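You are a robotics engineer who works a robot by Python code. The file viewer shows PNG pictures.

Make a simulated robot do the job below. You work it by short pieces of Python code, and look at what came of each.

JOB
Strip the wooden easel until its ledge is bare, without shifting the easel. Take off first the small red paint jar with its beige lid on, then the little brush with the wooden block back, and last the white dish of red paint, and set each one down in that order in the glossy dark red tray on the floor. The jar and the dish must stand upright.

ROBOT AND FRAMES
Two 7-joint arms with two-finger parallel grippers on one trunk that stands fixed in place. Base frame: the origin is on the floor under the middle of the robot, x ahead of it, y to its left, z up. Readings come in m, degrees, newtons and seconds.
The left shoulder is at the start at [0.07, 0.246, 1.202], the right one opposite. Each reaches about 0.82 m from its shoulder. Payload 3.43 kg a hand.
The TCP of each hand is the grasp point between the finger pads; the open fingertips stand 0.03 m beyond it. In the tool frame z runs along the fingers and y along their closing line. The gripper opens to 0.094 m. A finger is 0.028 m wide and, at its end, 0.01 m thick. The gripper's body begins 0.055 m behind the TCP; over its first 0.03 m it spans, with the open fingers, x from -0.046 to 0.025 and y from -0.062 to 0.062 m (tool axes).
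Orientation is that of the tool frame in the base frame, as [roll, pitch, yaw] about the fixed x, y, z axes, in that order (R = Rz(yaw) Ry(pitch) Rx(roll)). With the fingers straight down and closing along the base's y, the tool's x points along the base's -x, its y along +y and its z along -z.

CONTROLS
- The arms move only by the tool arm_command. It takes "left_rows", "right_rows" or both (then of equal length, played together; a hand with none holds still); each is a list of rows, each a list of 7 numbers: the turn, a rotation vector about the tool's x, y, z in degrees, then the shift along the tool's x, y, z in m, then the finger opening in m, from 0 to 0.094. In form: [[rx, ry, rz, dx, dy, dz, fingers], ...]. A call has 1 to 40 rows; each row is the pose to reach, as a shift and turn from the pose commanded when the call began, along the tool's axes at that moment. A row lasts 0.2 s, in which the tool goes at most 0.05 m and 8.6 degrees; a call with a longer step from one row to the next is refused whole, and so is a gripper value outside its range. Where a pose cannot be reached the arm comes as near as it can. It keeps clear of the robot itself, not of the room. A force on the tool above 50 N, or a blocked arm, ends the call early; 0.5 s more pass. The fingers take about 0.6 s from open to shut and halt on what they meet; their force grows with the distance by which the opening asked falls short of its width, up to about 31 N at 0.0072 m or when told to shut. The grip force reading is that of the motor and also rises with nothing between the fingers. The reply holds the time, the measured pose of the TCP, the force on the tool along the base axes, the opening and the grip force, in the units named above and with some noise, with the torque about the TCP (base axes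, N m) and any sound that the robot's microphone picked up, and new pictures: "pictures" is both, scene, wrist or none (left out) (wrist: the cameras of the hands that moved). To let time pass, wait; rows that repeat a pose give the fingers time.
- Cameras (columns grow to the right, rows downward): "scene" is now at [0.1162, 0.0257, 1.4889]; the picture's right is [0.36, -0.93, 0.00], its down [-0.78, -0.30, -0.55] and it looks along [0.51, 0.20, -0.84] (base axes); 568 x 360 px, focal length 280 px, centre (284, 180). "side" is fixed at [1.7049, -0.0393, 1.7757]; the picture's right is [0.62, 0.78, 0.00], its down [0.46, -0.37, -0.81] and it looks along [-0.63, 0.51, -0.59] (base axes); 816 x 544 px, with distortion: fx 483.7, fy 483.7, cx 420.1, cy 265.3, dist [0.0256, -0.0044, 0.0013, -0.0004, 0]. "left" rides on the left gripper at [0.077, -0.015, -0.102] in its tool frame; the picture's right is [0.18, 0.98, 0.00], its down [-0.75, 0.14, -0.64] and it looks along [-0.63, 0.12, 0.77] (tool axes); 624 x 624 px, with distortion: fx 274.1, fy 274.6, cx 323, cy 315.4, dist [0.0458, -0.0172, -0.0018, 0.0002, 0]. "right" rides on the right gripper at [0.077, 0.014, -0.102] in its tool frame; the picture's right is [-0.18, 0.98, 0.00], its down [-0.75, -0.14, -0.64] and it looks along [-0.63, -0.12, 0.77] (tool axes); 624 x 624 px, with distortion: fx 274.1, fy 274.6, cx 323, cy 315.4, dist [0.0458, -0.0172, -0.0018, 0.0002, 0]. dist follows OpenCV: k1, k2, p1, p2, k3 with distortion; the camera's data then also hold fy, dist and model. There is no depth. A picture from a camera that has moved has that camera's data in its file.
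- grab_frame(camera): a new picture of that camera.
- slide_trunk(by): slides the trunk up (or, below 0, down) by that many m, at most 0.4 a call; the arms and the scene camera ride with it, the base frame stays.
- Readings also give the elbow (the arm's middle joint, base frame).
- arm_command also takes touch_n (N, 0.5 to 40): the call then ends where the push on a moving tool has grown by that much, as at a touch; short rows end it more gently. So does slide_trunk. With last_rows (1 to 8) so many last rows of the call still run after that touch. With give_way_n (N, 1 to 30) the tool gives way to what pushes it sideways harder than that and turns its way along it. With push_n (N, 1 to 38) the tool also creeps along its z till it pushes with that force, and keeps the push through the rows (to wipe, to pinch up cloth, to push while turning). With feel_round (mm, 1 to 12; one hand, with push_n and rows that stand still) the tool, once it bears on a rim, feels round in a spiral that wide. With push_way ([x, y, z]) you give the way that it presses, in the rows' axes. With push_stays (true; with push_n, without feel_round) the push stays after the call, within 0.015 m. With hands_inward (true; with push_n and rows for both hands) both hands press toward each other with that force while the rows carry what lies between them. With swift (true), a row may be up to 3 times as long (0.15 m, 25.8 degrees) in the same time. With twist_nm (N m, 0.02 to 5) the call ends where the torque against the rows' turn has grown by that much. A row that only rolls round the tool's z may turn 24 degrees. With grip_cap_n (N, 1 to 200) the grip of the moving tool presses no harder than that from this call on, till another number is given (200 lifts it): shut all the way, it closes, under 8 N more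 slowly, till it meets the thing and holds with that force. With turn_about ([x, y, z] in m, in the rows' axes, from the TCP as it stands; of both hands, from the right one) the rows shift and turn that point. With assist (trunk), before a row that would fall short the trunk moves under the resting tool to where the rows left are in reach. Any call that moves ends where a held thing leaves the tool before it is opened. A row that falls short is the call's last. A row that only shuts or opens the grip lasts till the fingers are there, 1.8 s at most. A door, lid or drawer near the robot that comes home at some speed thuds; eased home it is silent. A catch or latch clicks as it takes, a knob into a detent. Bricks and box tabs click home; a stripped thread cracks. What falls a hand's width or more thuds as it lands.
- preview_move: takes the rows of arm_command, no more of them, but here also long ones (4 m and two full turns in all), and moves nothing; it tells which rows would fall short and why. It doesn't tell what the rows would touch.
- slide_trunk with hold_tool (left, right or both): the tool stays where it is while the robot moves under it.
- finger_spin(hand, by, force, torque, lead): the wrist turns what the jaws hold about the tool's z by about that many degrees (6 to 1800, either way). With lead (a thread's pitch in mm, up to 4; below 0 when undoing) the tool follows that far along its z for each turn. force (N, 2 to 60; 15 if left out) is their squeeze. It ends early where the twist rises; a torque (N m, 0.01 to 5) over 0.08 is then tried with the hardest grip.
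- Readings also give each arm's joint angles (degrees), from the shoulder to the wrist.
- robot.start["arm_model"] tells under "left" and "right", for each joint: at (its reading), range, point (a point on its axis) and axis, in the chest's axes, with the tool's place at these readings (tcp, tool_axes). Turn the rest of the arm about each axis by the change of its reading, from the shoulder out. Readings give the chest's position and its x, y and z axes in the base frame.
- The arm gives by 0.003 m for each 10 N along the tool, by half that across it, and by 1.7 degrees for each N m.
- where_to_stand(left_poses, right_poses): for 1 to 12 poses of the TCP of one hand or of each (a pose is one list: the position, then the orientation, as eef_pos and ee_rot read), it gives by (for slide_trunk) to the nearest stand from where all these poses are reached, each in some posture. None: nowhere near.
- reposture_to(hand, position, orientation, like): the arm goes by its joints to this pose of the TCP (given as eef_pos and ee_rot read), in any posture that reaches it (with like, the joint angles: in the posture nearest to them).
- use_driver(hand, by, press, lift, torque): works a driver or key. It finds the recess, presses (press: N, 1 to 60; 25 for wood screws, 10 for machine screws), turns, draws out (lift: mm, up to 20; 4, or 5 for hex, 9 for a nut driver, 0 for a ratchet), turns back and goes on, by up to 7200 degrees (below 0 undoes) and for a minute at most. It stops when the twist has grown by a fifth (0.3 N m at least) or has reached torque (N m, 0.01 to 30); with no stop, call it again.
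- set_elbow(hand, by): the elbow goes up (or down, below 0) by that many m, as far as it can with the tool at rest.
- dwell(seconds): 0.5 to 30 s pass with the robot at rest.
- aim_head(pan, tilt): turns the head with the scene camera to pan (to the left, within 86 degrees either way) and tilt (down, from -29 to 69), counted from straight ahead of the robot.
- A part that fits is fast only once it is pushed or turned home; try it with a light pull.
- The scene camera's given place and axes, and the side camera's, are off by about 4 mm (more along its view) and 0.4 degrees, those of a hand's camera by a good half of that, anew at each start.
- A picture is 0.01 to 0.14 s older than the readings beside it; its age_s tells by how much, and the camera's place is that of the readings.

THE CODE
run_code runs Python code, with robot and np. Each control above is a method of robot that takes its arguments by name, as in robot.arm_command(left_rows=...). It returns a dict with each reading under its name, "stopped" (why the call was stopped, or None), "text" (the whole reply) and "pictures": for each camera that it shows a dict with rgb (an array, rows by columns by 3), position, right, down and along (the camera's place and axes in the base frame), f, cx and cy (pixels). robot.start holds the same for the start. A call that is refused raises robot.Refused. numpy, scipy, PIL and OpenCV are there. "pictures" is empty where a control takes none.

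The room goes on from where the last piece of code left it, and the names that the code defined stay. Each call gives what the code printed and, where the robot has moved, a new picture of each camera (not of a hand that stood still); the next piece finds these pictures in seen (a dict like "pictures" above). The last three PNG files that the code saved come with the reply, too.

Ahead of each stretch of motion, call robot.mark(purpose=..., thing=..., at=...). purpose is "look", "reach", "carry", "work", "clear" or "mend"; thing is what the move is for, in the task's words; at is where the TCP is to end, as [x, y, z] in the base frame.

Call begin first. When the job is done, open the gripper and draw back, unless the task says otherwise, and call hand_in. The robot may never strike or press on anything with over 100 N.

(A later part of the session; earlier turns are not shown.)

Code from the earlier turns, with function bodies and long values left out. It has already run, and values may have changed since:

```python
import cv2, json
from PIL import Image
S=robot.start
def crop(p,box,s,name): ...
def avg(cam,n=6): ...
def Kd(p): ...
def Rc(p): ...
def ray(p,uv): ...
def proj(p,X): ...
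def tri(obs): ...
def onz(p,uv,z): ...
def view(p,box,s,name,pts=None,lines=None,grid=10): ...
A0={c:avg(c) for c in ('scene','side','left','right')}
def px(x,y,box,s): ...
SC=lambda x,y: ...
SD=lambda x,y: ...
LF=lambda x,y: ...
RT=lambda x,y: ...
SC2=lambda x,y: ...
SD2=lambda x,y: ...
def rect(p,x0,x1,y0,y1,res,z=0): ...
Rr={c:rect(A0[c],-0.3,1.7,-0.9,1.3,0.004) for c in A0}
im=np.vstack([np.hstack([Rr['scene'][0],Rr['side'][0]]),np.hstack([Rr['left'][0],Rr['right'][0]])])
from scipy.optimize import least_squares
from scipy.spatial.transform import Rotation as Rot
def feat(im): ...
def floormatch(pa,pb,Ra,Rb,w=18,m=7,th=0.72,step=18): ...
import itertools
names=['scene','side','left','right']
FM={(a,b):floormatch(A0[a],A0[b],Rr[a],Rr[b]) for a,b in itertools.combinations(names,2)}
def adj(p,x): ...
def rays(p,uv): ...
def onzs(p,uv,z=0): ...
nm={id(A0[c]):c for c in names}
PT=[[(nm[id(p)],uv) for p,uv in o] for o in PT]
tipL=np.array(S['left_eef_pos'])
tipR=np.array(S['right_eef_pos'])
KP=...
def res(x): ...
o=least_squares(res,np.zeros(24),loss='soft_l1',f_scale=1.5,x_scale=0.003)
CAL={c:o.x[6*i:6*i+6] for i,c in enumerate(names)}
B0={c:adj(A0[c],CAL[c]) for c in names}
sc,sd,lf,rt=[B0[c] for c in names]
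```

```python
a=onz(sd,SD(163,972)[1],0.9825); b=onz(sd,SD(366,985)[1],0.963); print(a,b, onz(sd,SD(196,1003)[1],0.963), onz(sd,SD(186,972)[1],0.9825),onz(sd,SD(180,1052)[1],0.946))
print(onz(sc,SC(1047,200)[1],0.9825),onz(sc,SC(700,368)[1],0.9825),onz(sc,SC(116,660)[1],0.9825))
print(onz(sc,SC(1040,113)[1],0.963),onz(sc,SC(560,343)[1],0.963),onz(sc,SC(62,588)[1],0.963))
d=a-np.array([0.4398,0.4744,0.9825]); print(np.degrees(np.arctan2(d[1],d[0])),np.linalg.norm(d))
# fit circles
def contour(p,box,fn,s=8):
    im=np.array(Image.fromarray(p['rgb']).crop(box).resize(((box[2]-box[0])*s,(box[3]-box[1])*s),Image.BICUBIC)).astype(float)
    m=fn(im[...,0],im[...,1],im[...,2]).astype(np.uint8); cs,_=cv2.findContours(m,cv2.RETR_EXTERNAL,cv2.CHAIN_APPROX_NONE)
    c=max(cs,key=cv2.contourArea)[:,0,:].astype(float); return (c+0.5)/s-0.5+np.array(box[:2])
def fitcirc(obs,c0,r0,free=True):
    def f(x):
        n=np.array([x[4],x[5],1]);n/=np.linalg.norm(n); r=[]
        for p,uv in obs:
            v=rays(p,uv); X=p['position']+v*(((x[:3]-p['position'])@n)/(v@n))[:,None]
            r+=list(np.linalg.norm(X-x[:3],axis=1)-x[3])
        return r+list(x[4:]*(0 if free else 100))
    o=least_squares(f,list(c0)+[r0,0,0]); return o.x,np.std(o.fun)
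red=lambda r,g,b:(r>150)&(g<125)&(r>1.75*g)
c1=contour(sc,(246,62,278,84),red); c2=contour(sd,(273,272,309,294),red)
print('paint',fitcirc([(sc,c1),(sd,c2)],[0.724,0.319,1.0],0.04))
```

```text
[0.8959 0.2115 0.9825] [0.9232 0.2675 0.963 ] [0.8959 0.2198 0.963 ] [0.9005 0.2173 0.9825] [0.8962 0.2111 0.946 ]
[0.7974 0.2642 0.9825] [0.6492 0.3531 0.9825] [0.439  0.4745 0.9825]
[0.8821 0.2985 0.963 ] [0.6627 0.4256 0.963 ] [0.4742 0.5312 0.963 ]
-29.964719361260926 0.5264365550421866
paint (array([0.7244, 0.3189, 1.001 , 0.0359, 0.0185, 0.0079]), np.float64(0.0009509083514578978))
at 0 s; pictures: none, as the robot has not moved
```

```python
O=np.array([0.4398,0.4744,0]); ang=np.radians(-30.2); U=np.array([np.cos(ang),np.sin(ang),0]); N=np.array([-np.sin(ang),np.cos(ang),0]); Z=np.array([0,0,1.])
E=lambda u,n,z:O+u*U+n*N+z*Z
toE=lambda X:np.array([(X-O)@U,(X-O)@N,X[2]])
def onn(p,uv,n):
    o,v=ray(p,uv); return toE(o+v*((n-(o-O)@N)/(v@N)))
def circ(c,r,k=40): return [np.array(c)+r*np.array([np.cos(t),np.sin(t),0]) for t in np.linspace(0,2*np.pi,k)]
def box(u0,u1,n0,n1,z0,z1):
    q=[(u0,n0),(u1,n0),(u1,n1),(u0,n1),(u0,n0)]
    return [[E(a,b,z0) for a,b in q],[E(a,b,z1) for a,b in q]]+[[E(a,b,z0),E(a,b,z1)] for a,b in q[:4]]
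jar=np.array([0.5243,0.4669,0]); dish=np.array([0.7244,0.3189,0])
print(toE(jar),toE(dish),toE(np.array([0.661,0.3903,1.018])))
print('top of easel',[ (u,toE(ray(sd,(339,72))[0]+ray(sd,(339,72))[1]*((u-toE(sd['position'])[0])/(ray(sd,(339,72))[1]@U)))) for u in (0.25,0.28)])
print('footL',toE(onz(sc,SC2(98,428)[1],0)),'footR',toE(onz(sc,(320,216),0)))
for n in (0.067,):
    print('left leg',[onn(*SC(*q),n) for q in [(195,0),(313,0),(265,320),(388,420)]])
    print('mast',[onn(*SC(*q),n) for q in [(515,0),(605,0),(575,195),(660,195)]])
    print('right leg',[onn(*SC(*q),n) for q in [(815,0),(895,0),(870,160),(950,155)]])
    print('crossbar',[onn(sc,q,n) for q in [(225,243),(305,188),(268,220)]])
L=box(0,0.526,0,0.008,0.946,0.9825)+box(0,0.526,0.008,0.0665,0.946,0.963)
L+=[circ(jar+[0,0,1.040],0.0225),circ(jar+[0,0,1.022],0.0225),circ(jar+[0,0,1.008],0.026),circ(jar+[0,0,0.966],0.026)]
L+=[circ(dish+[0,0,1.001],0.0435),circ(dish+[0,0,0.985],0.0435)]
L+=box(0.2336-0.021,0.2336+0.021,0.038-0.031,0.038+0.031,0.993,1.018)
view(sc,(140,40,320,160),7,'a.png',lines=L);view(sd,(260,205,340,365),7,'b.png',lines=L);view(lf,(195,195,405,375),6,'c.png',lines=L)
for q in ([0.3765,0.3503,0.017],[0.6795,0.1769,0.014],[0.5629,-0.0219,0.017],[0.2596,0.1504,0.018]): print(toE(np.array(q)))
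```

```text
[0.0768 0.036  0.    ] [0.3242 0.0088 0.    ] [0.2335 0.0386 1.018 ]
top of easel [(0.25, array([0.25  , 0.1791, 1.4991])), (0.28, array([0.28  , 0.1795, 1.5067]))]
footL [-0.0597 -0.1261  0.    ] footR [ 0.5712 -0.1309  0.    ]
left leg [array([0.1215, 0.067 , 1.1436]), array([0.1582, 0.067 , 1.1303]), array([0.1067, 0.067 , 1.0301]), array([0.1381, 0.067 , 0.9677])]
mast [array([0.228 , 0.067 , 1.1051]), array([0.2624, 0.067 , 1.0927]), array([0.2356, 0.067 , 1.0249]), array([0.2717, 0.067 , 1.0093])]
right leg [array([0.3522, 0.067 , 1.0603]), array([0.3905, 0.067 , 1.0465]), array([0.3736, 0.067 , 0.9819]), array([0.4165, 0.067 , 0.9664])]
crossbar [array([0.0464, 0.067 , 0.0245]), array([0.6271, 0.067 , 0.0052]), array([ 0.3349,  0.067 , -0.0691])]
[ 0.0077 -0.1391  0.017 ]
[ 0.3568 -0.1365  0.014 ]
[ 0.356 -0.367  0.017]
[ 0.0072 -0.3707  0.018 ]
at 0 s; pictures: a.png, b.png, c.png
```

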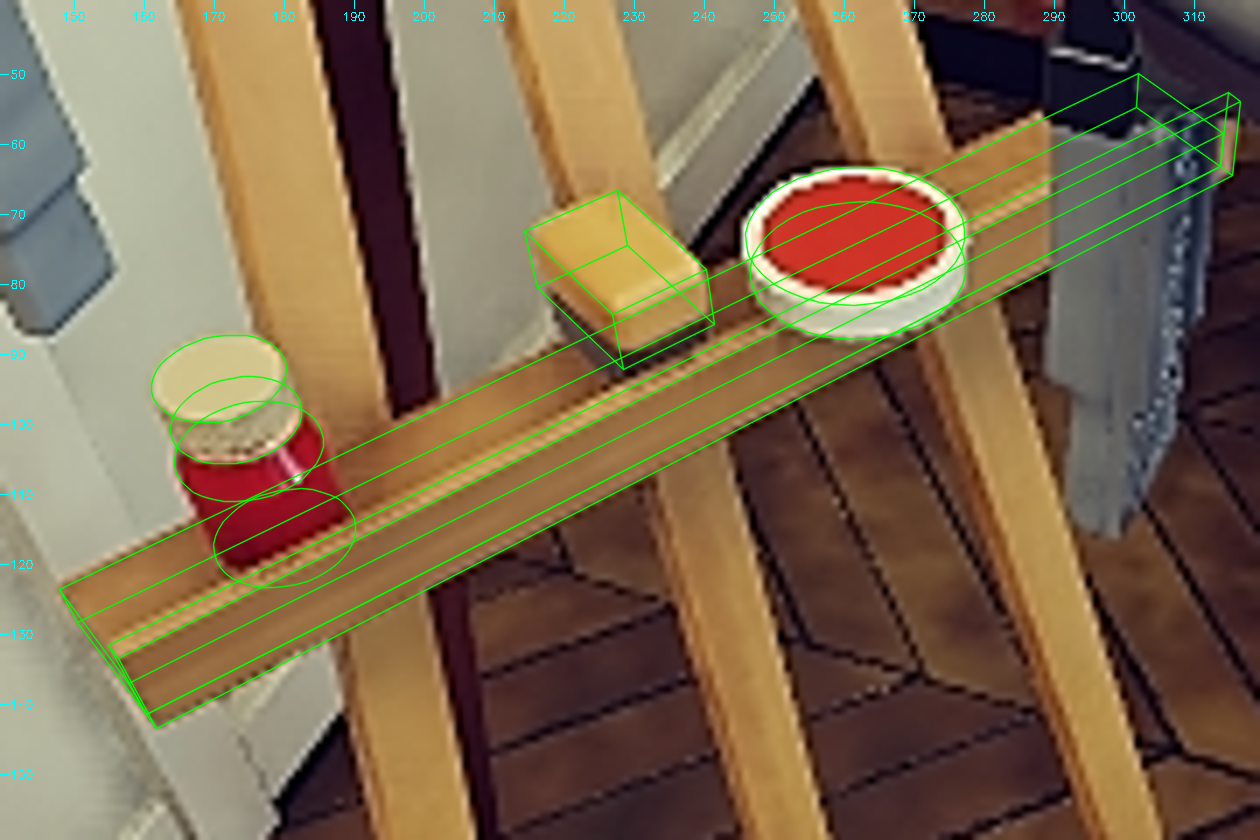

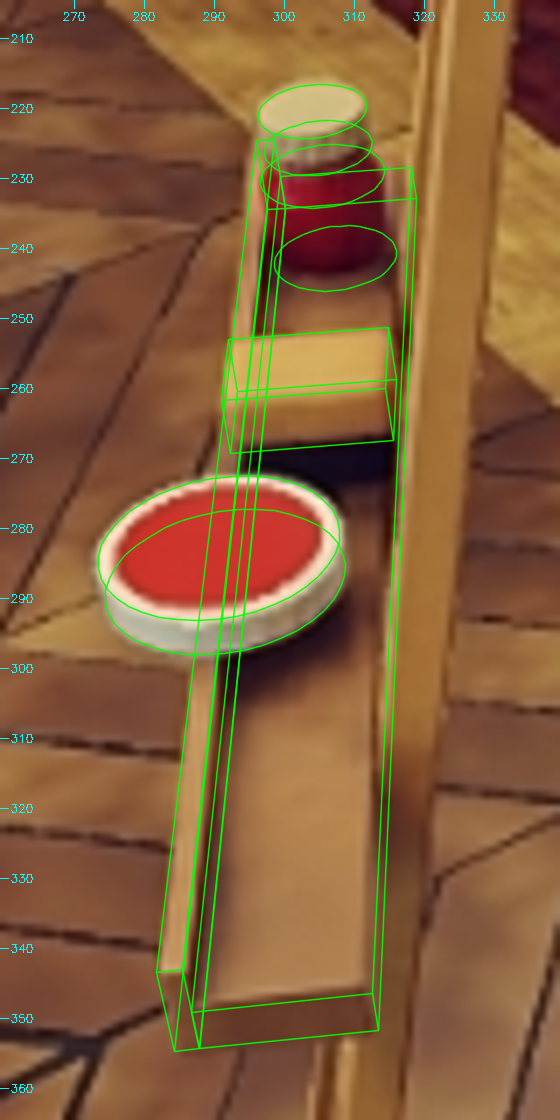

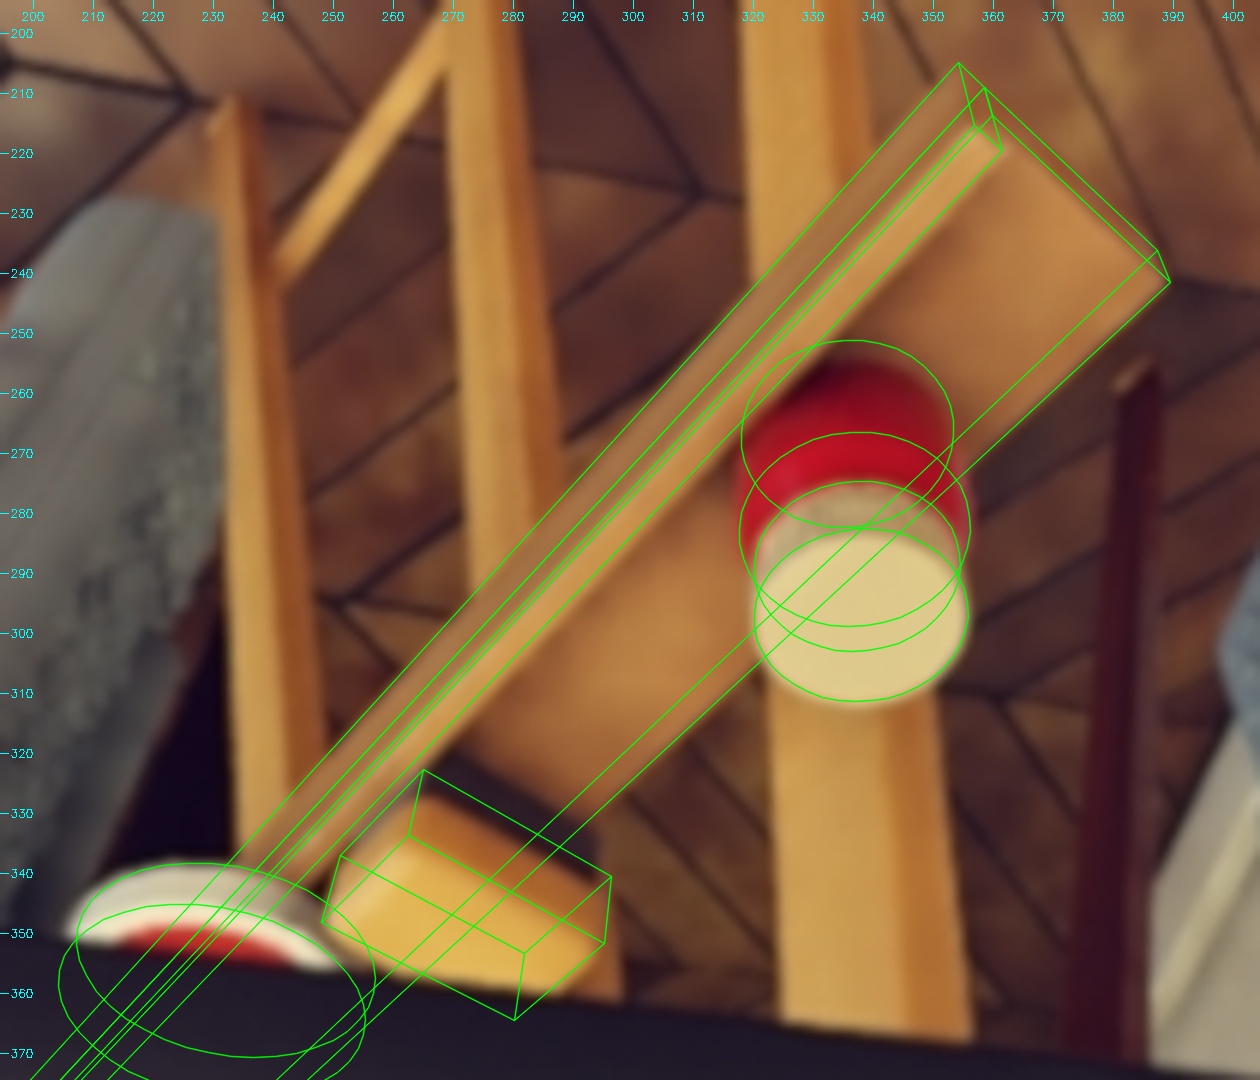

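```python
from scipy.interpolate import PchipInterpolator, CubicSpline
def Rtool(yaw,tilt):
    a,t=np.radians([yaw,tilt]); h=np.array([np.cos(a),np.sin(a),0]); z=h*np.sin(t)-Z*np.cos(t); y=np.cross(Z,h); return np.array([np.cross(y,z),y,z]).T
rpy=lambda R:Rot.from_matrix(R).as_euler('xyz',degrees=True)
ST={'r':S}
def cur():
    r=ST['r']; return np.array(r['left_eef_pos']),Rot.from_euler('xyz',r['left_ee_rot'],degrees=True).as_matrix()
def mkrows(wps,g0,v=0.2,w=32,start=None,nmin=3):
    # wps: list of (pos,R,gap); smooth path from the present pose
    p0,R0=start or cur()
    Q=np.array([np.r_[np.zeros(3),p0,g0]]+[np.r_[Rot.from_matrix(R0.T@R).as_rotvec(degrees=True),p,g] for p,R,g in wps])
    d=np.diff(Q,axis=0); seg=np.maximum(np.maximum(np.linalg.norm(d[:,3:6],axis=1)/v,np.linalg.norm(d[:,:3],axis=1)/w),0.02)
    s=np.r_[0,np.cumsum(seg)]; f=PchipInterpolator(s,Q)
    n=max(nmin,int(np.ceil(s[-1]/0.2))+2)
    while True:
        k=np.arange(n)+0.5; sp=np.minimum(1,np.minimum(k,n-k)/2.2); q=f(np.cumsum(sp)/sp.sum()*s[-1])
        dq=np.diff(np.vstack([Q[0],q]),axis=0)
        if np.linalg.norm(dq[:,3:6],axis=1).max()<0.048 and np.linalg.norm(dq[:,:3],axis=1).max()<8.2: break
        n+=1
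    return [[float(x) for x in np.r_[a[:3],R0.T@(a[3:6]-p0),np.clip(a[6],0,0.094)]] for a in q]
def show(r):
    ST['r']=r; p,R=cur()
    print('stopped',r['stopped'],'| t',r['clock'],'| pos',p,'E',toE(p),'rot',r['left_ee_rot'],'F',r['left_wrist_force'],'M',r['left_moment'],'gap',r['left_finger_gap'],'grip',r['left_grasp_force'],'\n  q',r['left_joint angles'],'elbow',r['left_elbow'],'chest',r['chest position'],'R',r['right_eef_pos'])
    ex=[k for k in r if k not in S]
    if ex: print({k:r[k] for k in ex})
    return r
YAW=59.8; RG=Rtool(YAW,30); zg=RG[:,2]
jarT=E(0.0768,0.036,0.999)-0.013*zg
brT=E(0.2335,0.038,1.005)-0.017*zg
diT=E(0.3242,0.0088,0.993)-0.026*zg
for nme,T in (('jar',jarT),('brush',brT),('dish',diT)):
    rows=mkrows([(T-0.07*zg,RG,0.08),(T,RG,0.08)],0.094)
    r=robot.preview_move(left_rows=rows); print(nme,T,len(rows),{k:v for k,v in r.items() if k!='pictures'})
RP=Rtool(-10,30)
for u in (0.27,0.18,0.085):
    T=E(u,-0.25,0.04); print(T,robot.where_to_stand(left_poses=[list(T)+list(rpy(RP))])['text'])
```

```text
jar [0.521  0.4613 1.0103] 19 {'stopped': None, 'text': 'every row is in reach', 'every row is in reach': ''}
brush [0.6564 0.3824 1.0197] 19 {'stopped': None, 'text': 'every row is in reach', 'every row is in reach': ''}
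dish [0.7179 0.3077 1.0155] 19 {'stopped': None, 'text': 'every row is in reach', 'every row is in reach': ''}
[0.5474 0.1225 0.04  ] by: -0.7
[0.4696 0.1678 0.04  ] by: -0.6
[0.3875 0.2156 0.04  ] by: -0.6
at 0 s; pictures: scene, side
```

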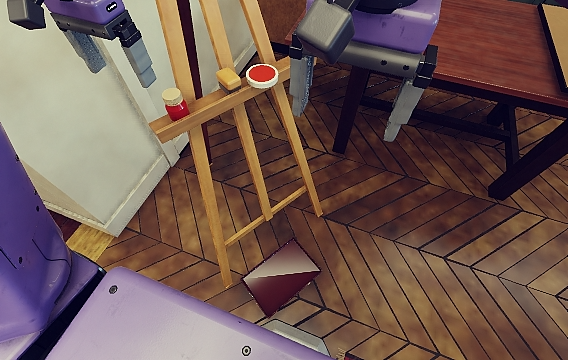

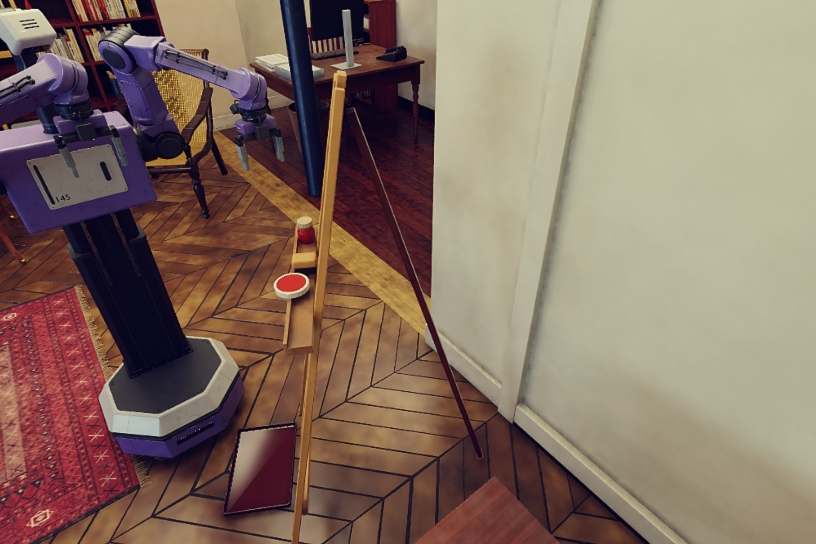

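```python
AM=S['arm_model']['left']
def fk(q):
    R=np.eye(3);t=np.zeros(3);pts=[]
    for a0,a,p,ax in zip(AM['at'],q,AM['point'],AM['axis']):
        p=np.array(p);pts.append(R@p+t); Ri=Rot.from_rotvec(np.radians(a-a0)*np.array(ax)/np.linalg.norm(ax)).as_matrix(); t=t+R@(p-Ri@p);R=R@Ri
    return R@np.array(AM['tcp'])+t,R@np.array(AM['tool_axes']).T,np.array(pts)
def ik(p,R,q0,cz):
    lo,hi=np.array(AM['range']).T
    def f(q):
        a,b,_=fk(q); return np.r_[(a+[0,0,cz]-p)*1000,Rot.from_matrix(R.T@b).as_rotvec(degrees=True)*3,(q-q0)*0.05]
    o=least_squares(f,np.clip(q0,lo+.01,hi-.01),bounds=(lo,hi)); return o.x,np.linalg.norm(o.fun[:6])
robot.mark(purpose='reach',thing='small red paint jar',at=list(map(float,jarT)))
rows=mkrows([(jarT-0.075*zg,RG,0.076)],0.094,v=0.18,w=30)
r=show(robot.arm_command(left_rows=rows))
A1={c:adj(avg(c,4),CAL[c]) for c in ('left','scene')}
view(A1['left'],(0,100,624,480),2,'a.png',lines=L,grid=20)
```

```text
stopped None | t 3.8 | pos [0.5021 0.4288 1.0769] E [ 0.0768 -0.0081  1.0769] rot [179.8, 30.0, -120.1] F [0.2, 0.9, -0.7] M [-0.03, -0.01, -0.04] gap 0.0761 grip 0.0 
  q [149.0, -17.4, -27.8, 112.1, 21.1, -28.5, 43.6] elbow [0.2384, 0.1757, 1.4321] chest [-0.0017, 0.0007, 1.2023] R [0.356, 0.0405, 1.2909]
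{"left joints allow a turn about the tool's z of": [290.0, 0.0]}
at 4 s; pictures: scene, left, side, a.png
```

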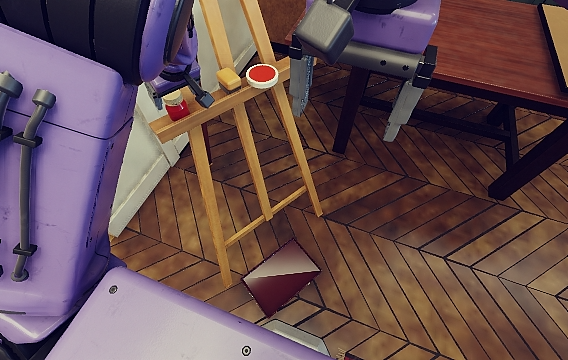

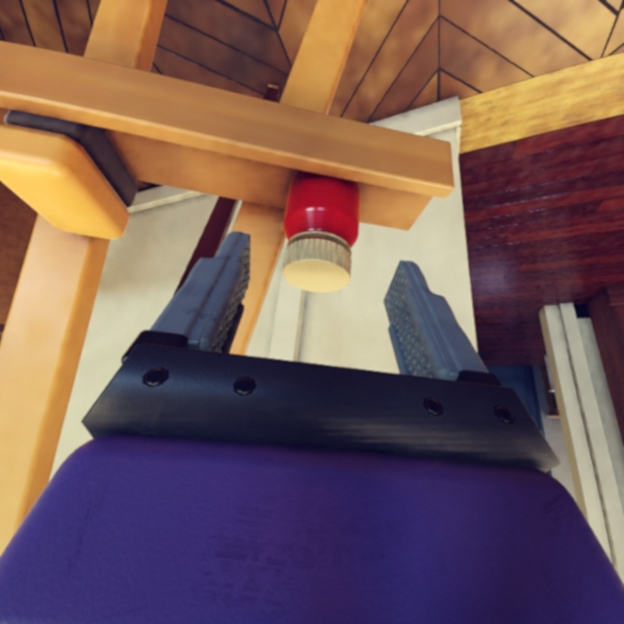

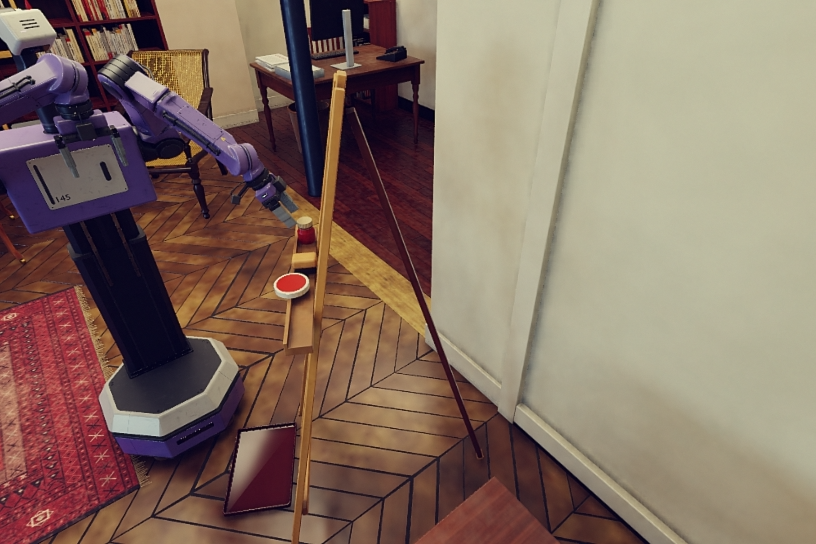

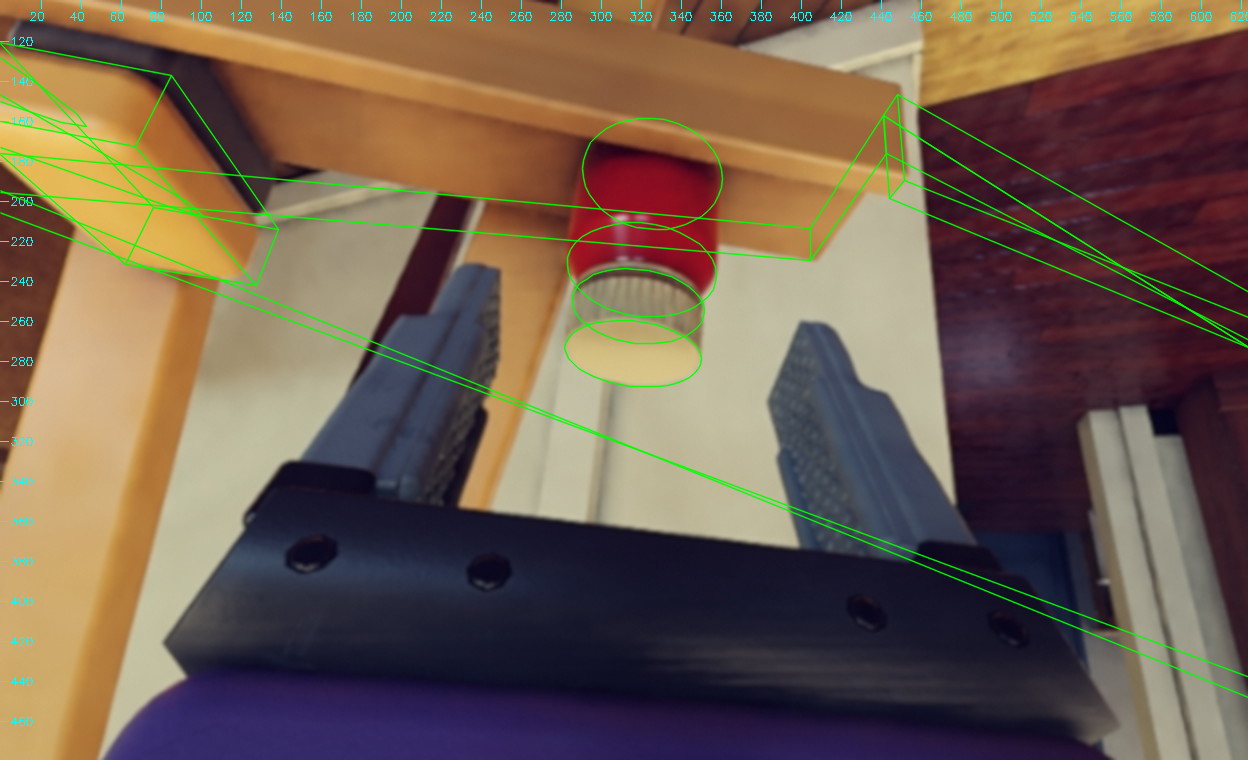

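```python
def view(p,box,s,name,pts=None,lines=None,grid=10):
    im=Image.fromarray(p['rgb']).crop(box); im=np.array(im.resize((im.width*s,im.height*s),Image.BICUBIC)).copy()
    T=lambda uv:(int(round((uv[0]+0.5-box[0])*s)),int(round((uv[1]+0.5-box[1])*s)))
    if grid:
        for u in range((box[0]//grid+1)*grid,box[2],grid):
            x=T((u,0))[0]; cv2.line(im,(x,0),(x,8),(0,255,255),1); cv2.putText(im,str(u),(x-12,20),0,0.38,(0,255,255),1)
        for v in range((box[1]//grid+1)*grid,box[3],grid):
            y=T((0,v))[1]; cv2.line(im,(0,y),(8,y),(0,255,255),1); cv2.putText(im,str(v),(10,y+4),0,0.38,(0,255,255),1)
    for X in (pts if pts is not None else []): cv2.circle(im,T(proj(p,X)[0]),3,(0,255,0),1)
    for Ln in (lines or []):
        Ln=np.array(Ln); Ln=np.vstack([np.linspace(a,b,2+int(np.linalg.norm(a-b)/0.01)) for a,b in zip(Ln[:-1],Ln[1:])])
        c=(Ln-p['position'])@Rc(p); ok=(c[:,2]>0.01)&(np.hypot(c[:,0],c[:,1])<1.7*c[:,2]); q=proj(p,Ln)
        for i in range(len(q)-1):
            if ok[i] and ok[i+1]: cv2.line(im,T(q[i]),T(q[i+1]),(0,255,0),1,cv2.LINE_AA)
    Image.fromarray(im).save(name)
def ontool(p,uv,y):
    P,R=cur(); o,v=ray(p,uv); o=R.T@(o-P); v=R.T@v; return o+v*(y-o[1])/v[1]
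l1=A1['left']
for xy,y in (((500,269),-.038),((499,356),-.038),((802,322),.038),((768,401),.038),((836,385),.038),((783,455),.038)): print(ontool(l1,px(*xy,(0,100),2),y))
print(toE(tri([LF(1168,283),(l1,px(815,260,(0,100),2)),SC(62,588)])[0]),toE(tri([LF(972,128),(l1,px(907,173,(0,100),2)),SC(116,660)])[0]))
jarT=E(0.0768,0.036,1.001)-0.014*zg
rows=mkrows([(jarT,RG,0.072)],0.076,v=0.09)
r=show(robot.arm_command(left_rows=rows))
if r['stopped'] is None and np.linalg.norm(r['left_wrist_force'])<3:
    r=show(robot.arm_command(left_rows=[[0,0,0,0,0,0,0]],grip_cap_n=20))
```

```text
[ 0.0169 -0.038   0.0252]
[-0.0075 -0.038   0.0248]
[0.0166 0.038  0.025 ]
[-0.0097  0.038   0.0259]
[ 0.0183  0.038  -0.0051]
[-0.0098  0.038   0.0032]
[-0.      0.064   0.9655] [-0.0001 -0.0004  0.9819]
stopped None | t 5.7 | pos [0.5216 0.4603 1.013 ] E [0.0778 0.029  1.013 ] rot [-179.8, 29.7, -120.1] F [0.8, -0.1, -0.3] M [0.02, 0.01, 0.02] gap 0.0731 grip 0.1 
  q [137.6, -9.9, -29.0, 105.7, 19.4, -20.3, 40.5] elbow [0.2823, 0.2119, 1.3965] chest [-0.0016, 0.0004, 1.2023] R [0.3561, 0.0402, 1.2909]
{"left joints allow a turn about the tool's z of": [290.0, -80.0]}
stopped None | t 7.0 | pos [0.5201 0.4618 1.0129] E [0.0757 0.0295 1.0129] rot [-179.6, 30.0, -120.1] F [0.3, 0.7, 0.3] M [-0.01, 0.0, -0.02] gap 0.0513 grip 17.6 
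  q [137.9, -9.7, -28.8, 106.2, 19.2, -19.4, 40.0] elbow [0.2844, 0.2137, 1.3996] chest [-0.0015, 0.0003, 1.2023] R [0.3563, 0.0401, 1.2908]
{'left_mean force': [0.39, 0.32, 0.18], 'right_mean force': [-0.11, -0.12, 0.2], "left joints allow a turn about the tool's z of": [290.0, -80.0]}
at 7 s; pictures: scene, left, side
```

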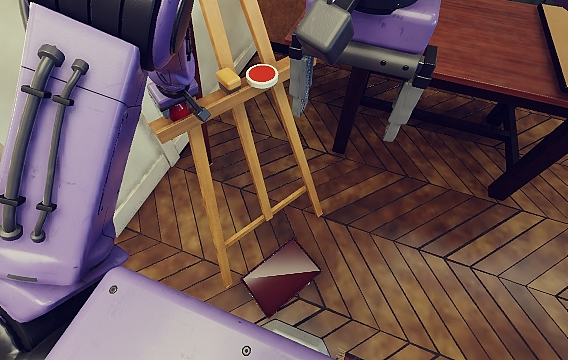

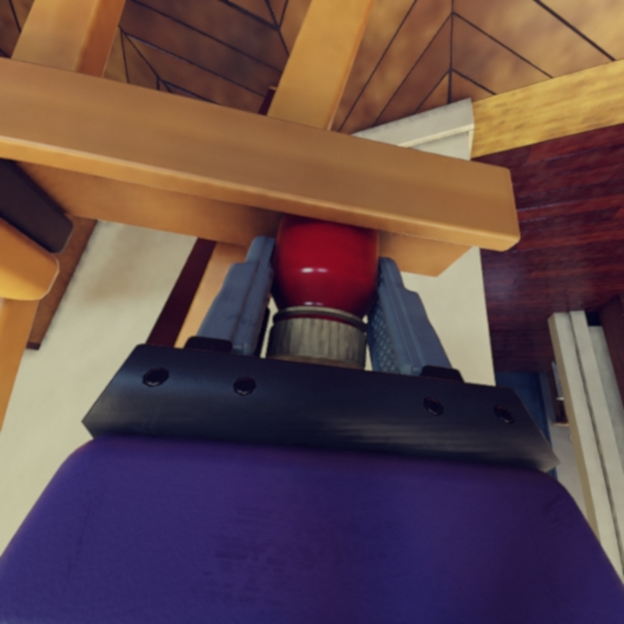

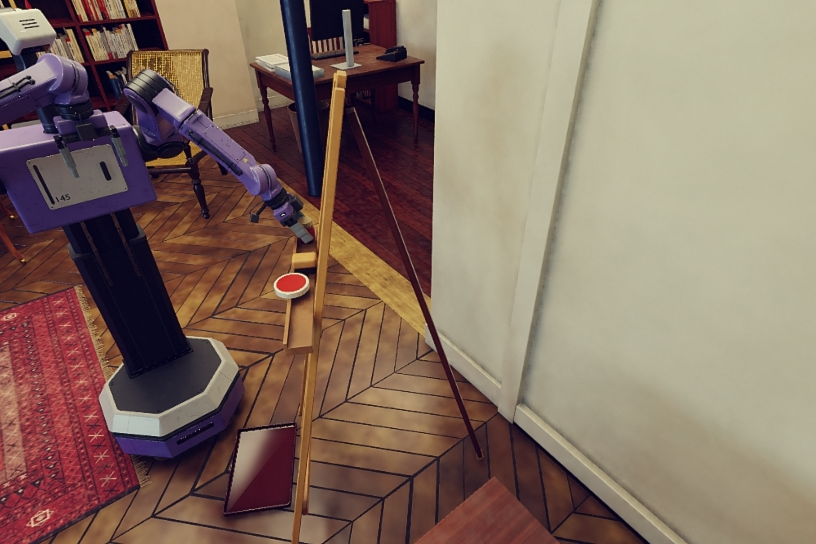

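```python
G_jar=cur()
def easel_pts():
    nz=lambda z:-0.128+0.202*z
    segs=[((-0.06,0),(0.24,1.45)),((0.575,0),(0.285,1.45)),((0.263,0.2),(0.263,1.5)),((0,0.27),(0.52,0.27))]
    P=[E(a[0]+(b[0]-a[0])*t,nz(a[1]+(b[1]-a[1])*t),a[1]+(b[1]-a[1])*t) for a,b in segs for t in np.linspace(0,1,80)]
    P+=[E(u,0,z) for u in np.linspace(0,0.526,40) for z in (0.946,0.982)]+circ(dish+[0,0,1.0],0.044)
    return np.array(P)
EP=easel_pts()
def simrows(rows,q,cz,start=None,every=3):
    p0,R0=start or cur()
    for i,a in enumerate(rows):
        p=p0+R0@np.array(a[3:6]); R=R0@Rot.from_rotvec(a[:3],degrees=True).as_matrix(); q,e=ik(p,R,q,cz)
        if i%every==0 or i==len(rows)-1: print(i,toE(p).round(3),q.round(0),round(e,1),clear(q,cz))
    return q
def clear(q,cz):
    t,R,pts=fk(q); pts=pts+[0,0,cz]; arm=np.vstack([np.linspace(pts[1],pts[3],15),np.linspace(pts[3],pts[5],15)])
    rh=np.array([[0.356,0.04+y,cz+z] for y in(0,0.06) for z in np.linspace(0.06,0.28,8)])
    return 'easel %.3f righthand %.3f'%(np.linalg.norm(arm[:,None]-EP[None],axis=2).min(),np.linalg.norm(arm[:,None]-rh[None],axis=2).min()),pts[3].round(2)
p,R=cur(); DZ=0.62; RP=Rtool(10,30); jarP=E(0.275,-0.25,0.051)
wps=[(p+[0,0,0.04]-0.002*N,RG,0),(E(0.085,-0.07,1.06),Rtool(52,30),0),(E(0.15,-0.19,0.95),Rtool(30,30),0),(jarP+[0,0,DZ+0.07],RP,0)]
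rows=mkrows(wps,0,v=0.17,w=28); print(len(rows),robot.preview_move(left_rows=rows)['text'])
print(robot.preview_move(left_rows=mkrows(wps+[(jarP+[0,0,DZ-0.02],RP,0)],0))['text'])
q=simrows(rows,np.array(ST['r']['left_joint angles']),1.202)
for cz in (1.0,0.8,0.58): print(cz,clear(q,cz))
```

```text
19 every row is in reach
every row is in reach
0 [0.076 0.029 1.023] [139. -10. -29. 106.  19. -21.  40.] 0.0 ('easel 0.201 righthand 0.136', array([0.28, 0.21, 1.4 ]))
3 [ 0.076 -0.024  1.059] [150. -17. -25. 116.  19. -23.  40.] 0.0 ('easel 0.258 righthand 0.135', array([0.23, 0.18, 1.43]))
6 [ 0.109 -0.115  1.04 ] [158. -23. -10. 126.  18. -15.  39.] 0.0 ('easel 0.304 righthand 0.109', array([0.2 , 0.14, 1.44]))
9 [ 0.146 -0.182  0.961] [149. -23.   1. 127.  47.   4.  -1.] 2.8 ('easel 0.300 righthand 0.078', array([0.23, 0.13, 1.41]))
12 [ 0.184 -0.226  0.885] [134. -22.   6. 118.  43.  16.  -7.] 0.0 ('easel 0.308 righthand 0.052', array([0.28, 0.13, 1.36]))
15 [ 0.238 -0.247  0.8  ] [114. -23.   4. 100.  43.  20. -16.] 0.0 ('easel 0.314 righthand 0.038', array([0.32, 0.13, 1.28]))
18 [ 0.275 -0.25   0.741] [100. -23.   0.  83.  50.  18. -27.] 0.0 ('easel 0.313 righthand 0.058', array([0.34, 0.13, 1.22]))
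1.0 ('easel 0.325 righthand 0.058', array([0.34, 0.13, 1.02]))
0.8 ('easel 0.286 righthand 0.058', array([0.34, 0.13, 0.82]))
0.58 ('easel 0.238 righthand 0.058', array([0.34, 0.13, 0.6 ]))
at 7 s; pictures: scene, side
```

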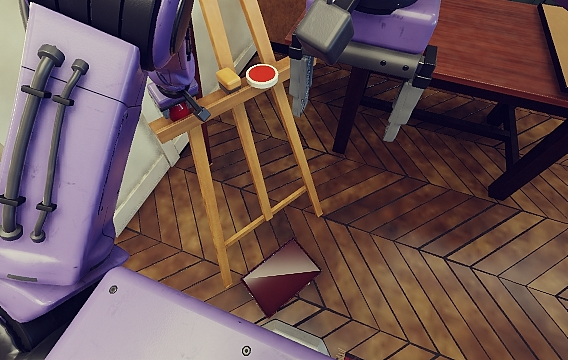

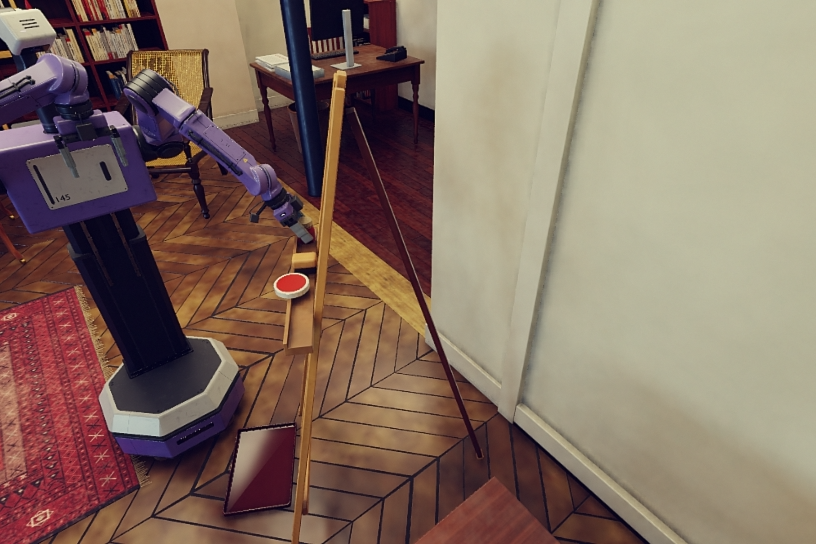

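```python
robot.mark(purpose='carry',thing='small red paint jar',at=list(map(float,jarP)))
n=len(rows); s=np.clip(np.arange(1,n+1)/11,0,1); s=s*s*(3-2*s)
rr=[[0,0,0,0,float(-0.17*k),0,0.094] for k in s]
pv=robot.preview_move(left_rows=rows,right_rows=rr)['text']; print(pv)
if pv.startswith('every'):
    r=show(robot.arm_command(left_rows=rows,right_rows=rr))
    q=np.array(r['left_joint angles'])
    for cz in (1.2,1.0,0.8,0.58): print(cz,clear(q,cz))
    print(r['right_elbow'])
```

```text
every row is in reach
stopped stopped in row 7 (left hand): the held thing left the tool; the commanded pose is now the measured one | t 12.1 | pos [0.4777 0.3459 1.053 ] E [ 0.0974 -0.092   1.053 ] rot [180.0, 30.0, -131.3] F [0.3, 0.2, 0.0] M [0.01, 0.01, 0.03] gap 0.0 grip 3.5 
  q [155.4, 48.3, 18.0, 124.2, -74.5, -77.2, 128.7] elbow [0.177, 0.4561, 1.3732] chest [-0.0017, 0.0004, 1.2022] R [0.3556, -0.06, 1.2897]
{"left joints allow a turn about the tool's z of": [300.0, -120.0], "right joints allow a turn about the tool's z of": [330.0, -20.0], 'stopped in row 7 (left hand)': 'the held thing left the tool; the commanded pose is now the measured one'}
1.2 ('easel 0.299 righthand 0.189', array([0.18, 0.46, 1.37]))
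1.0 ('easel 0.189 righthand 0.189', array([0.18, 0.46, 1.17]))
0.8 ('easel 0.187 righthand 0.189', array([0.18, 0.46, 0.97]))
0.58 ('easel 0.174 righthand 0.189', array([0.18, 0.46, 0.75]))
[0.2892, -0.3628, 1.3569]
at 12 s; pictures: scene, right, left, side
```

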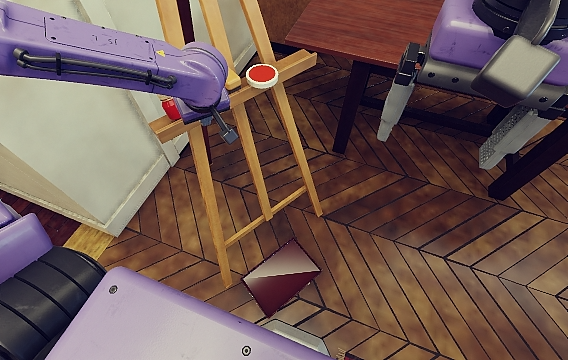

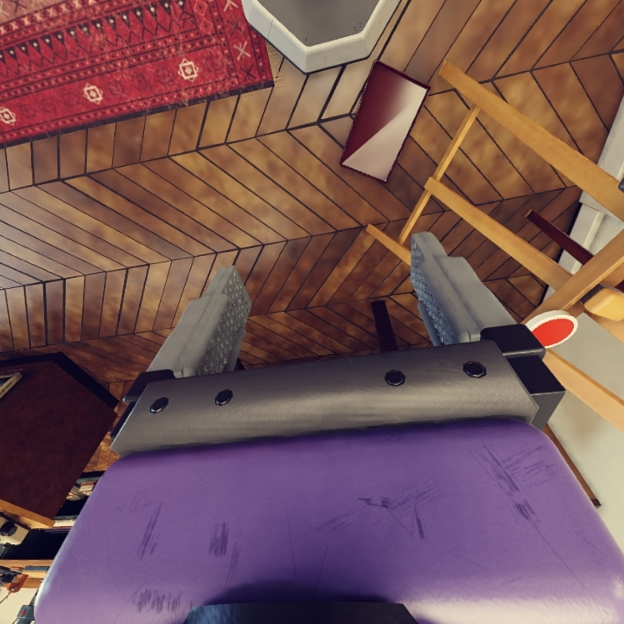

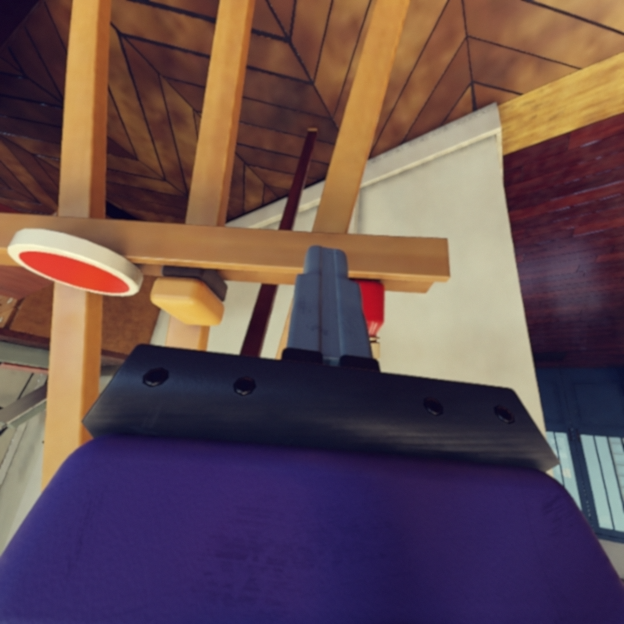

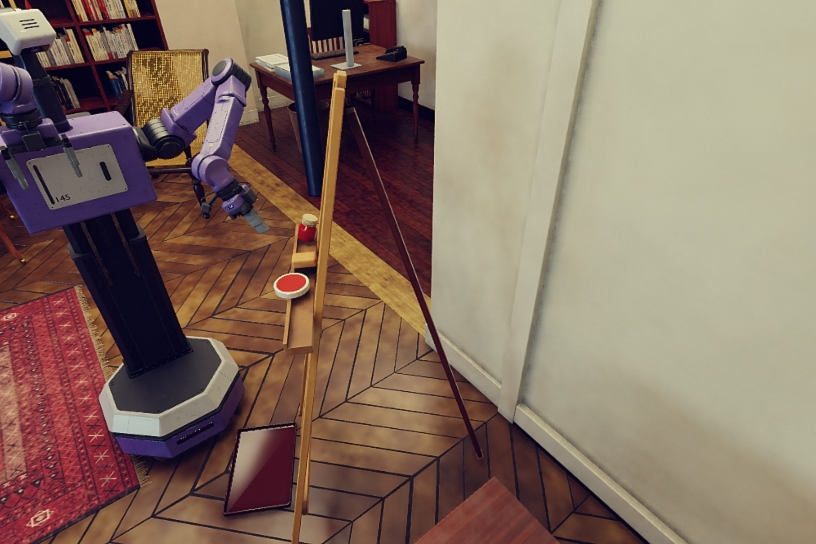

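```python
print(r['text'])
A2={c:adj(avg(c,6),CAL[c]) for c in names}
view(A2['side'],(275,200,340,280),14,'a.png')
view(A2['left'],(270,210,470,380),6,'b.png')
view(A2['scene'],(140,75,220,150),12,'c.png')
```

```text
clock: 12.1
left_eef_pos: [0.4777, 0.3459, 1.053]
left_ee_rot: [180.0, 30.0, -131.3]
left_wrist_force: [0.3, 0.2, 0.0]
left_moment: [0.01, 0.01, 0.03]
left_finger_gap: 0.0
left_grasp_force: 3.5
left_joint angles: [155.4, 48.3, 18.0, 124.2, -74.5, -77.2, 128.7]
left_elbow: [0.177, 0.4561, 1.3732]
right_eef_pos: [0.3556, -0.06, 1.2897]
right_ee_rot: [180.0, -0.1, -180.0]
right_wrist_force: [-0.3, 0.2, -0.5]
right_moment: [0.04, 0.0, 0.0]
right_finger_gap: 0.0942
right_grasp_force: 0.1
right_joint angles: [123.1, 29.4, 102.2, 102.0, 71.6, 140.8, -152.3]
right_elbow: [0.2892, -0.3628, 1.3569]
left joints allow a turn about the tool's z of: [300.0, -120.0]
right joints allow a turn about the tool's z of: [330.0, -20.0]
trunk travel left (down, up): [-0.782, 0.058]
chest position: [-0.0017, 0.0004, 1.2022]
chest axes: [[1.0, 0.0, -0.0001], [0.0, 1.0, -0.0001], [0.0001, 0.0001, 1.0]]
head pan, tilt: [21.0, 56.9]
stopped in row 7 (left hand): the held thing left the tool; the commanded pose is now the measured one
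at 12 s; pictures: a.png, b.png, c.png
```

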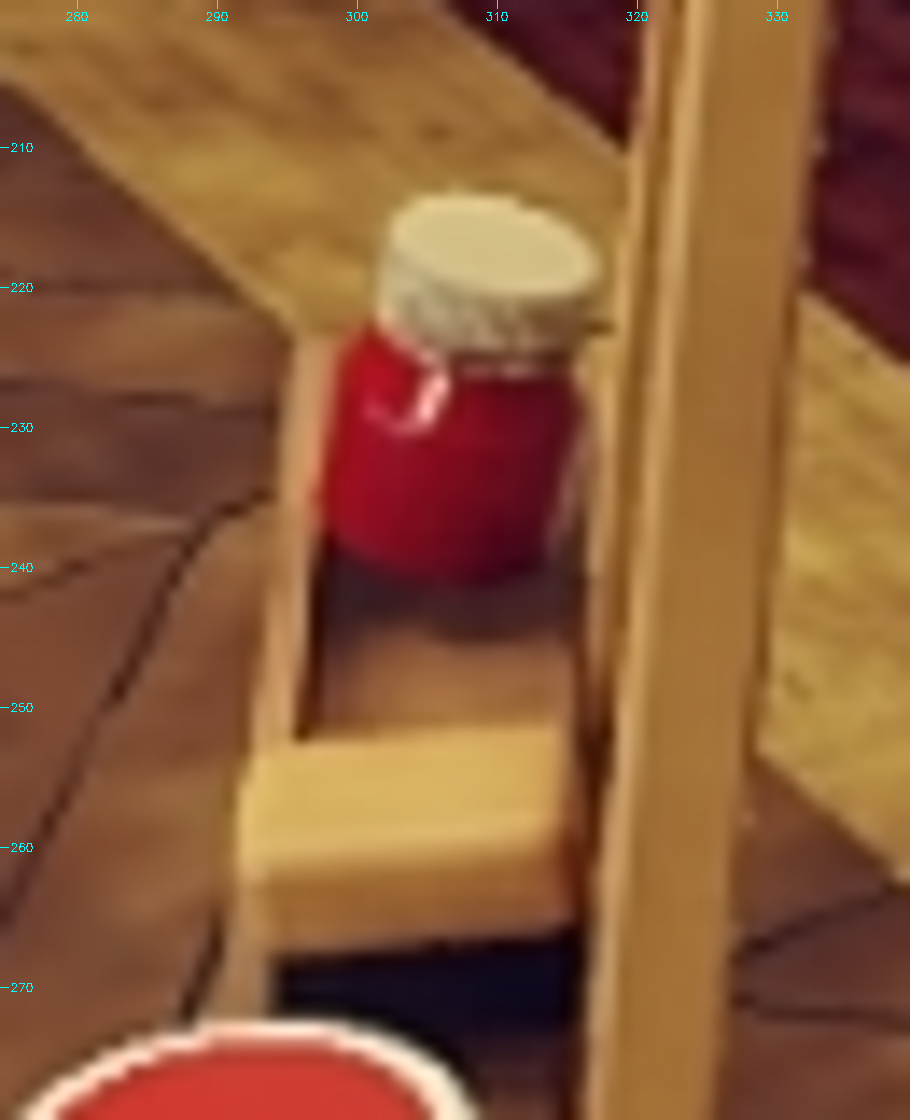

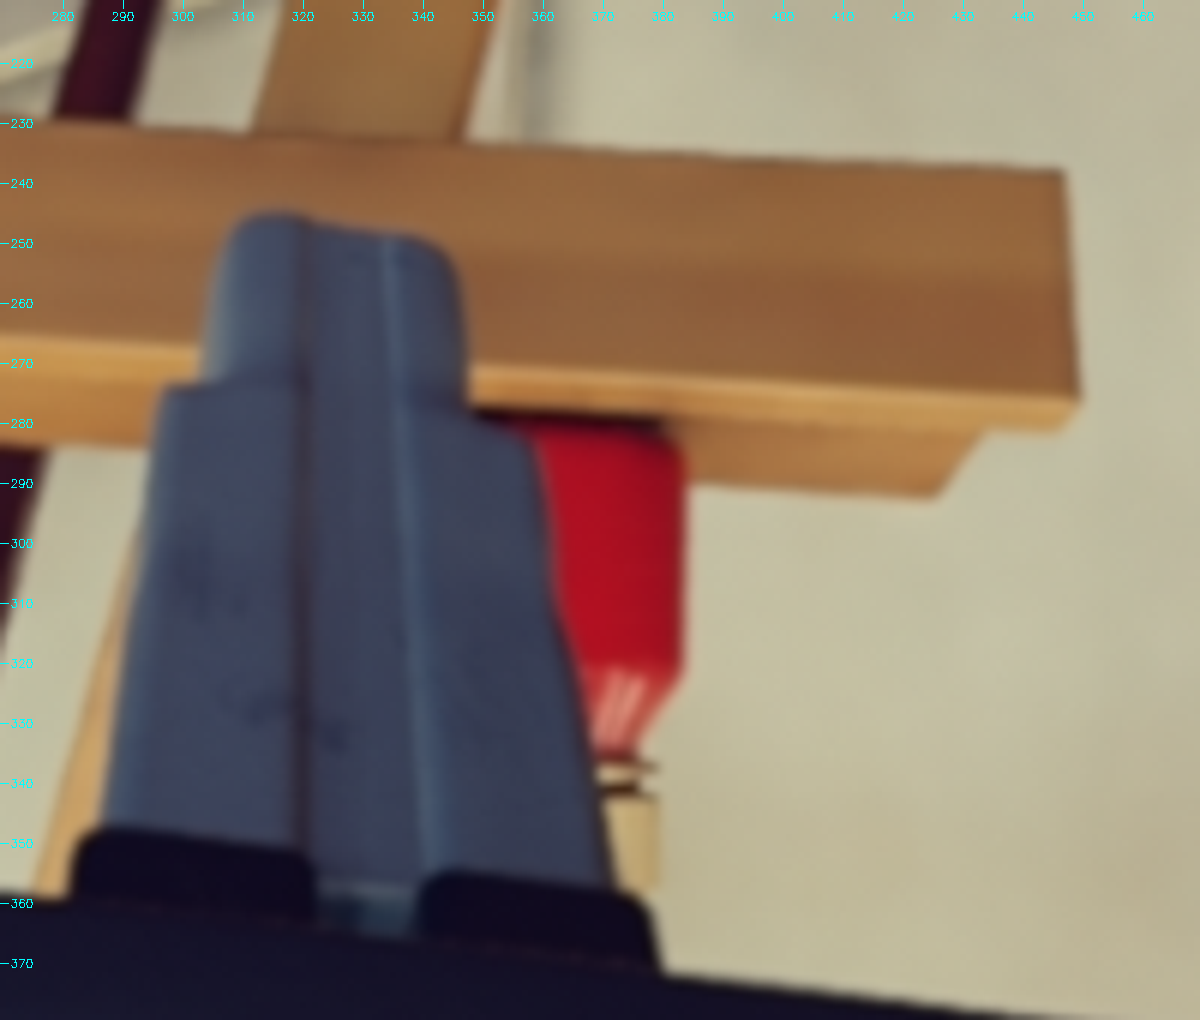

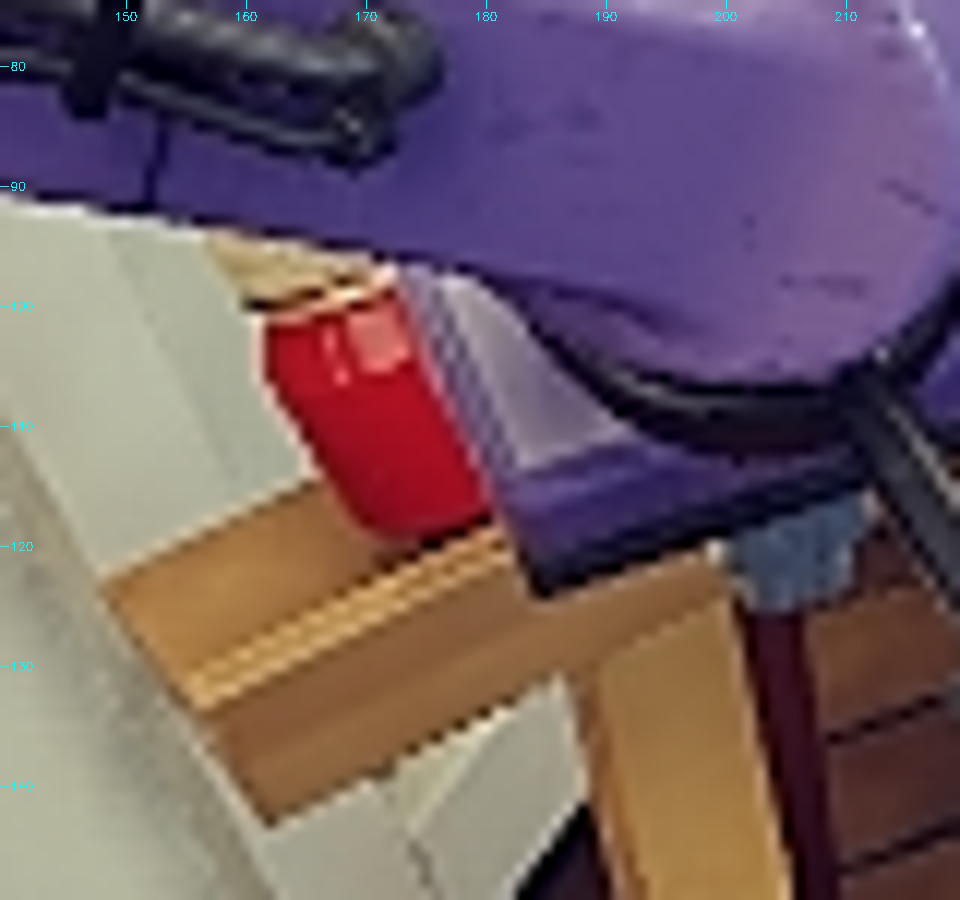

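```python
def onu(p,uv,u):
    o,v=ray(p,uv); return toE(o+v*((u-(o-O)@U)/(v@U)))
def circ3(c,a,r,k=40):
    a=a/np.linalg.norm(a); e1=np.cross(a,[1,0.1,0]); e1/=np.linalg.norm(e1); e2=np.cross(a,e1)
    return [c+r*(np.cos(t)*e1+np.sin(t)*e2) for t in np.linspace(0,2*np.pi,k)]
def jarlines(top,a): return [circ3(top-a*d,a,r) for d,r in ((0,0.0225),(0.018,0.0225),(0.034,0.026),(0.066,0.026),(0.0745,0.023))]
s2=A2['side']
t=onu(s2,px(493,246,(275,200),14),0.077); print(t)
top=E(*t); th=np.radians(20); ax=Z*np.cos(th)+N*np.sin(th); print('bottom',toE(top-0.0745*ax))
LE=box(0,0.526,0,0.008,0.946,0.982)+box(0,0.526,0.008,0.064,0.946,0.9655)
LD=[circ(dish+[0,0,1.001],0.0435),circ(dish+[0,0,0.985],0.0435)]
LB=box(0.2336-0.02,0.2336+0.02,0.038-0.03,0.038+0.03,0.995,1.018)
L2=LE+LD+LB+jarlines(top,ax)
view(s2,(265,200,340,305),10,'a.png',lines=L2)
view(A2['left'],(0,200,470,380),3,'b.png',lines=L2,grid=20)
view(A2['scene'],(140,40,320,160),7,'c.png',lines=L2)
```

```text
[0.077  0.0536 1.0499]
bottom [0.077  0.0281 0.9798]
at 12 s; pictures: a.png, b.png, c.png
```

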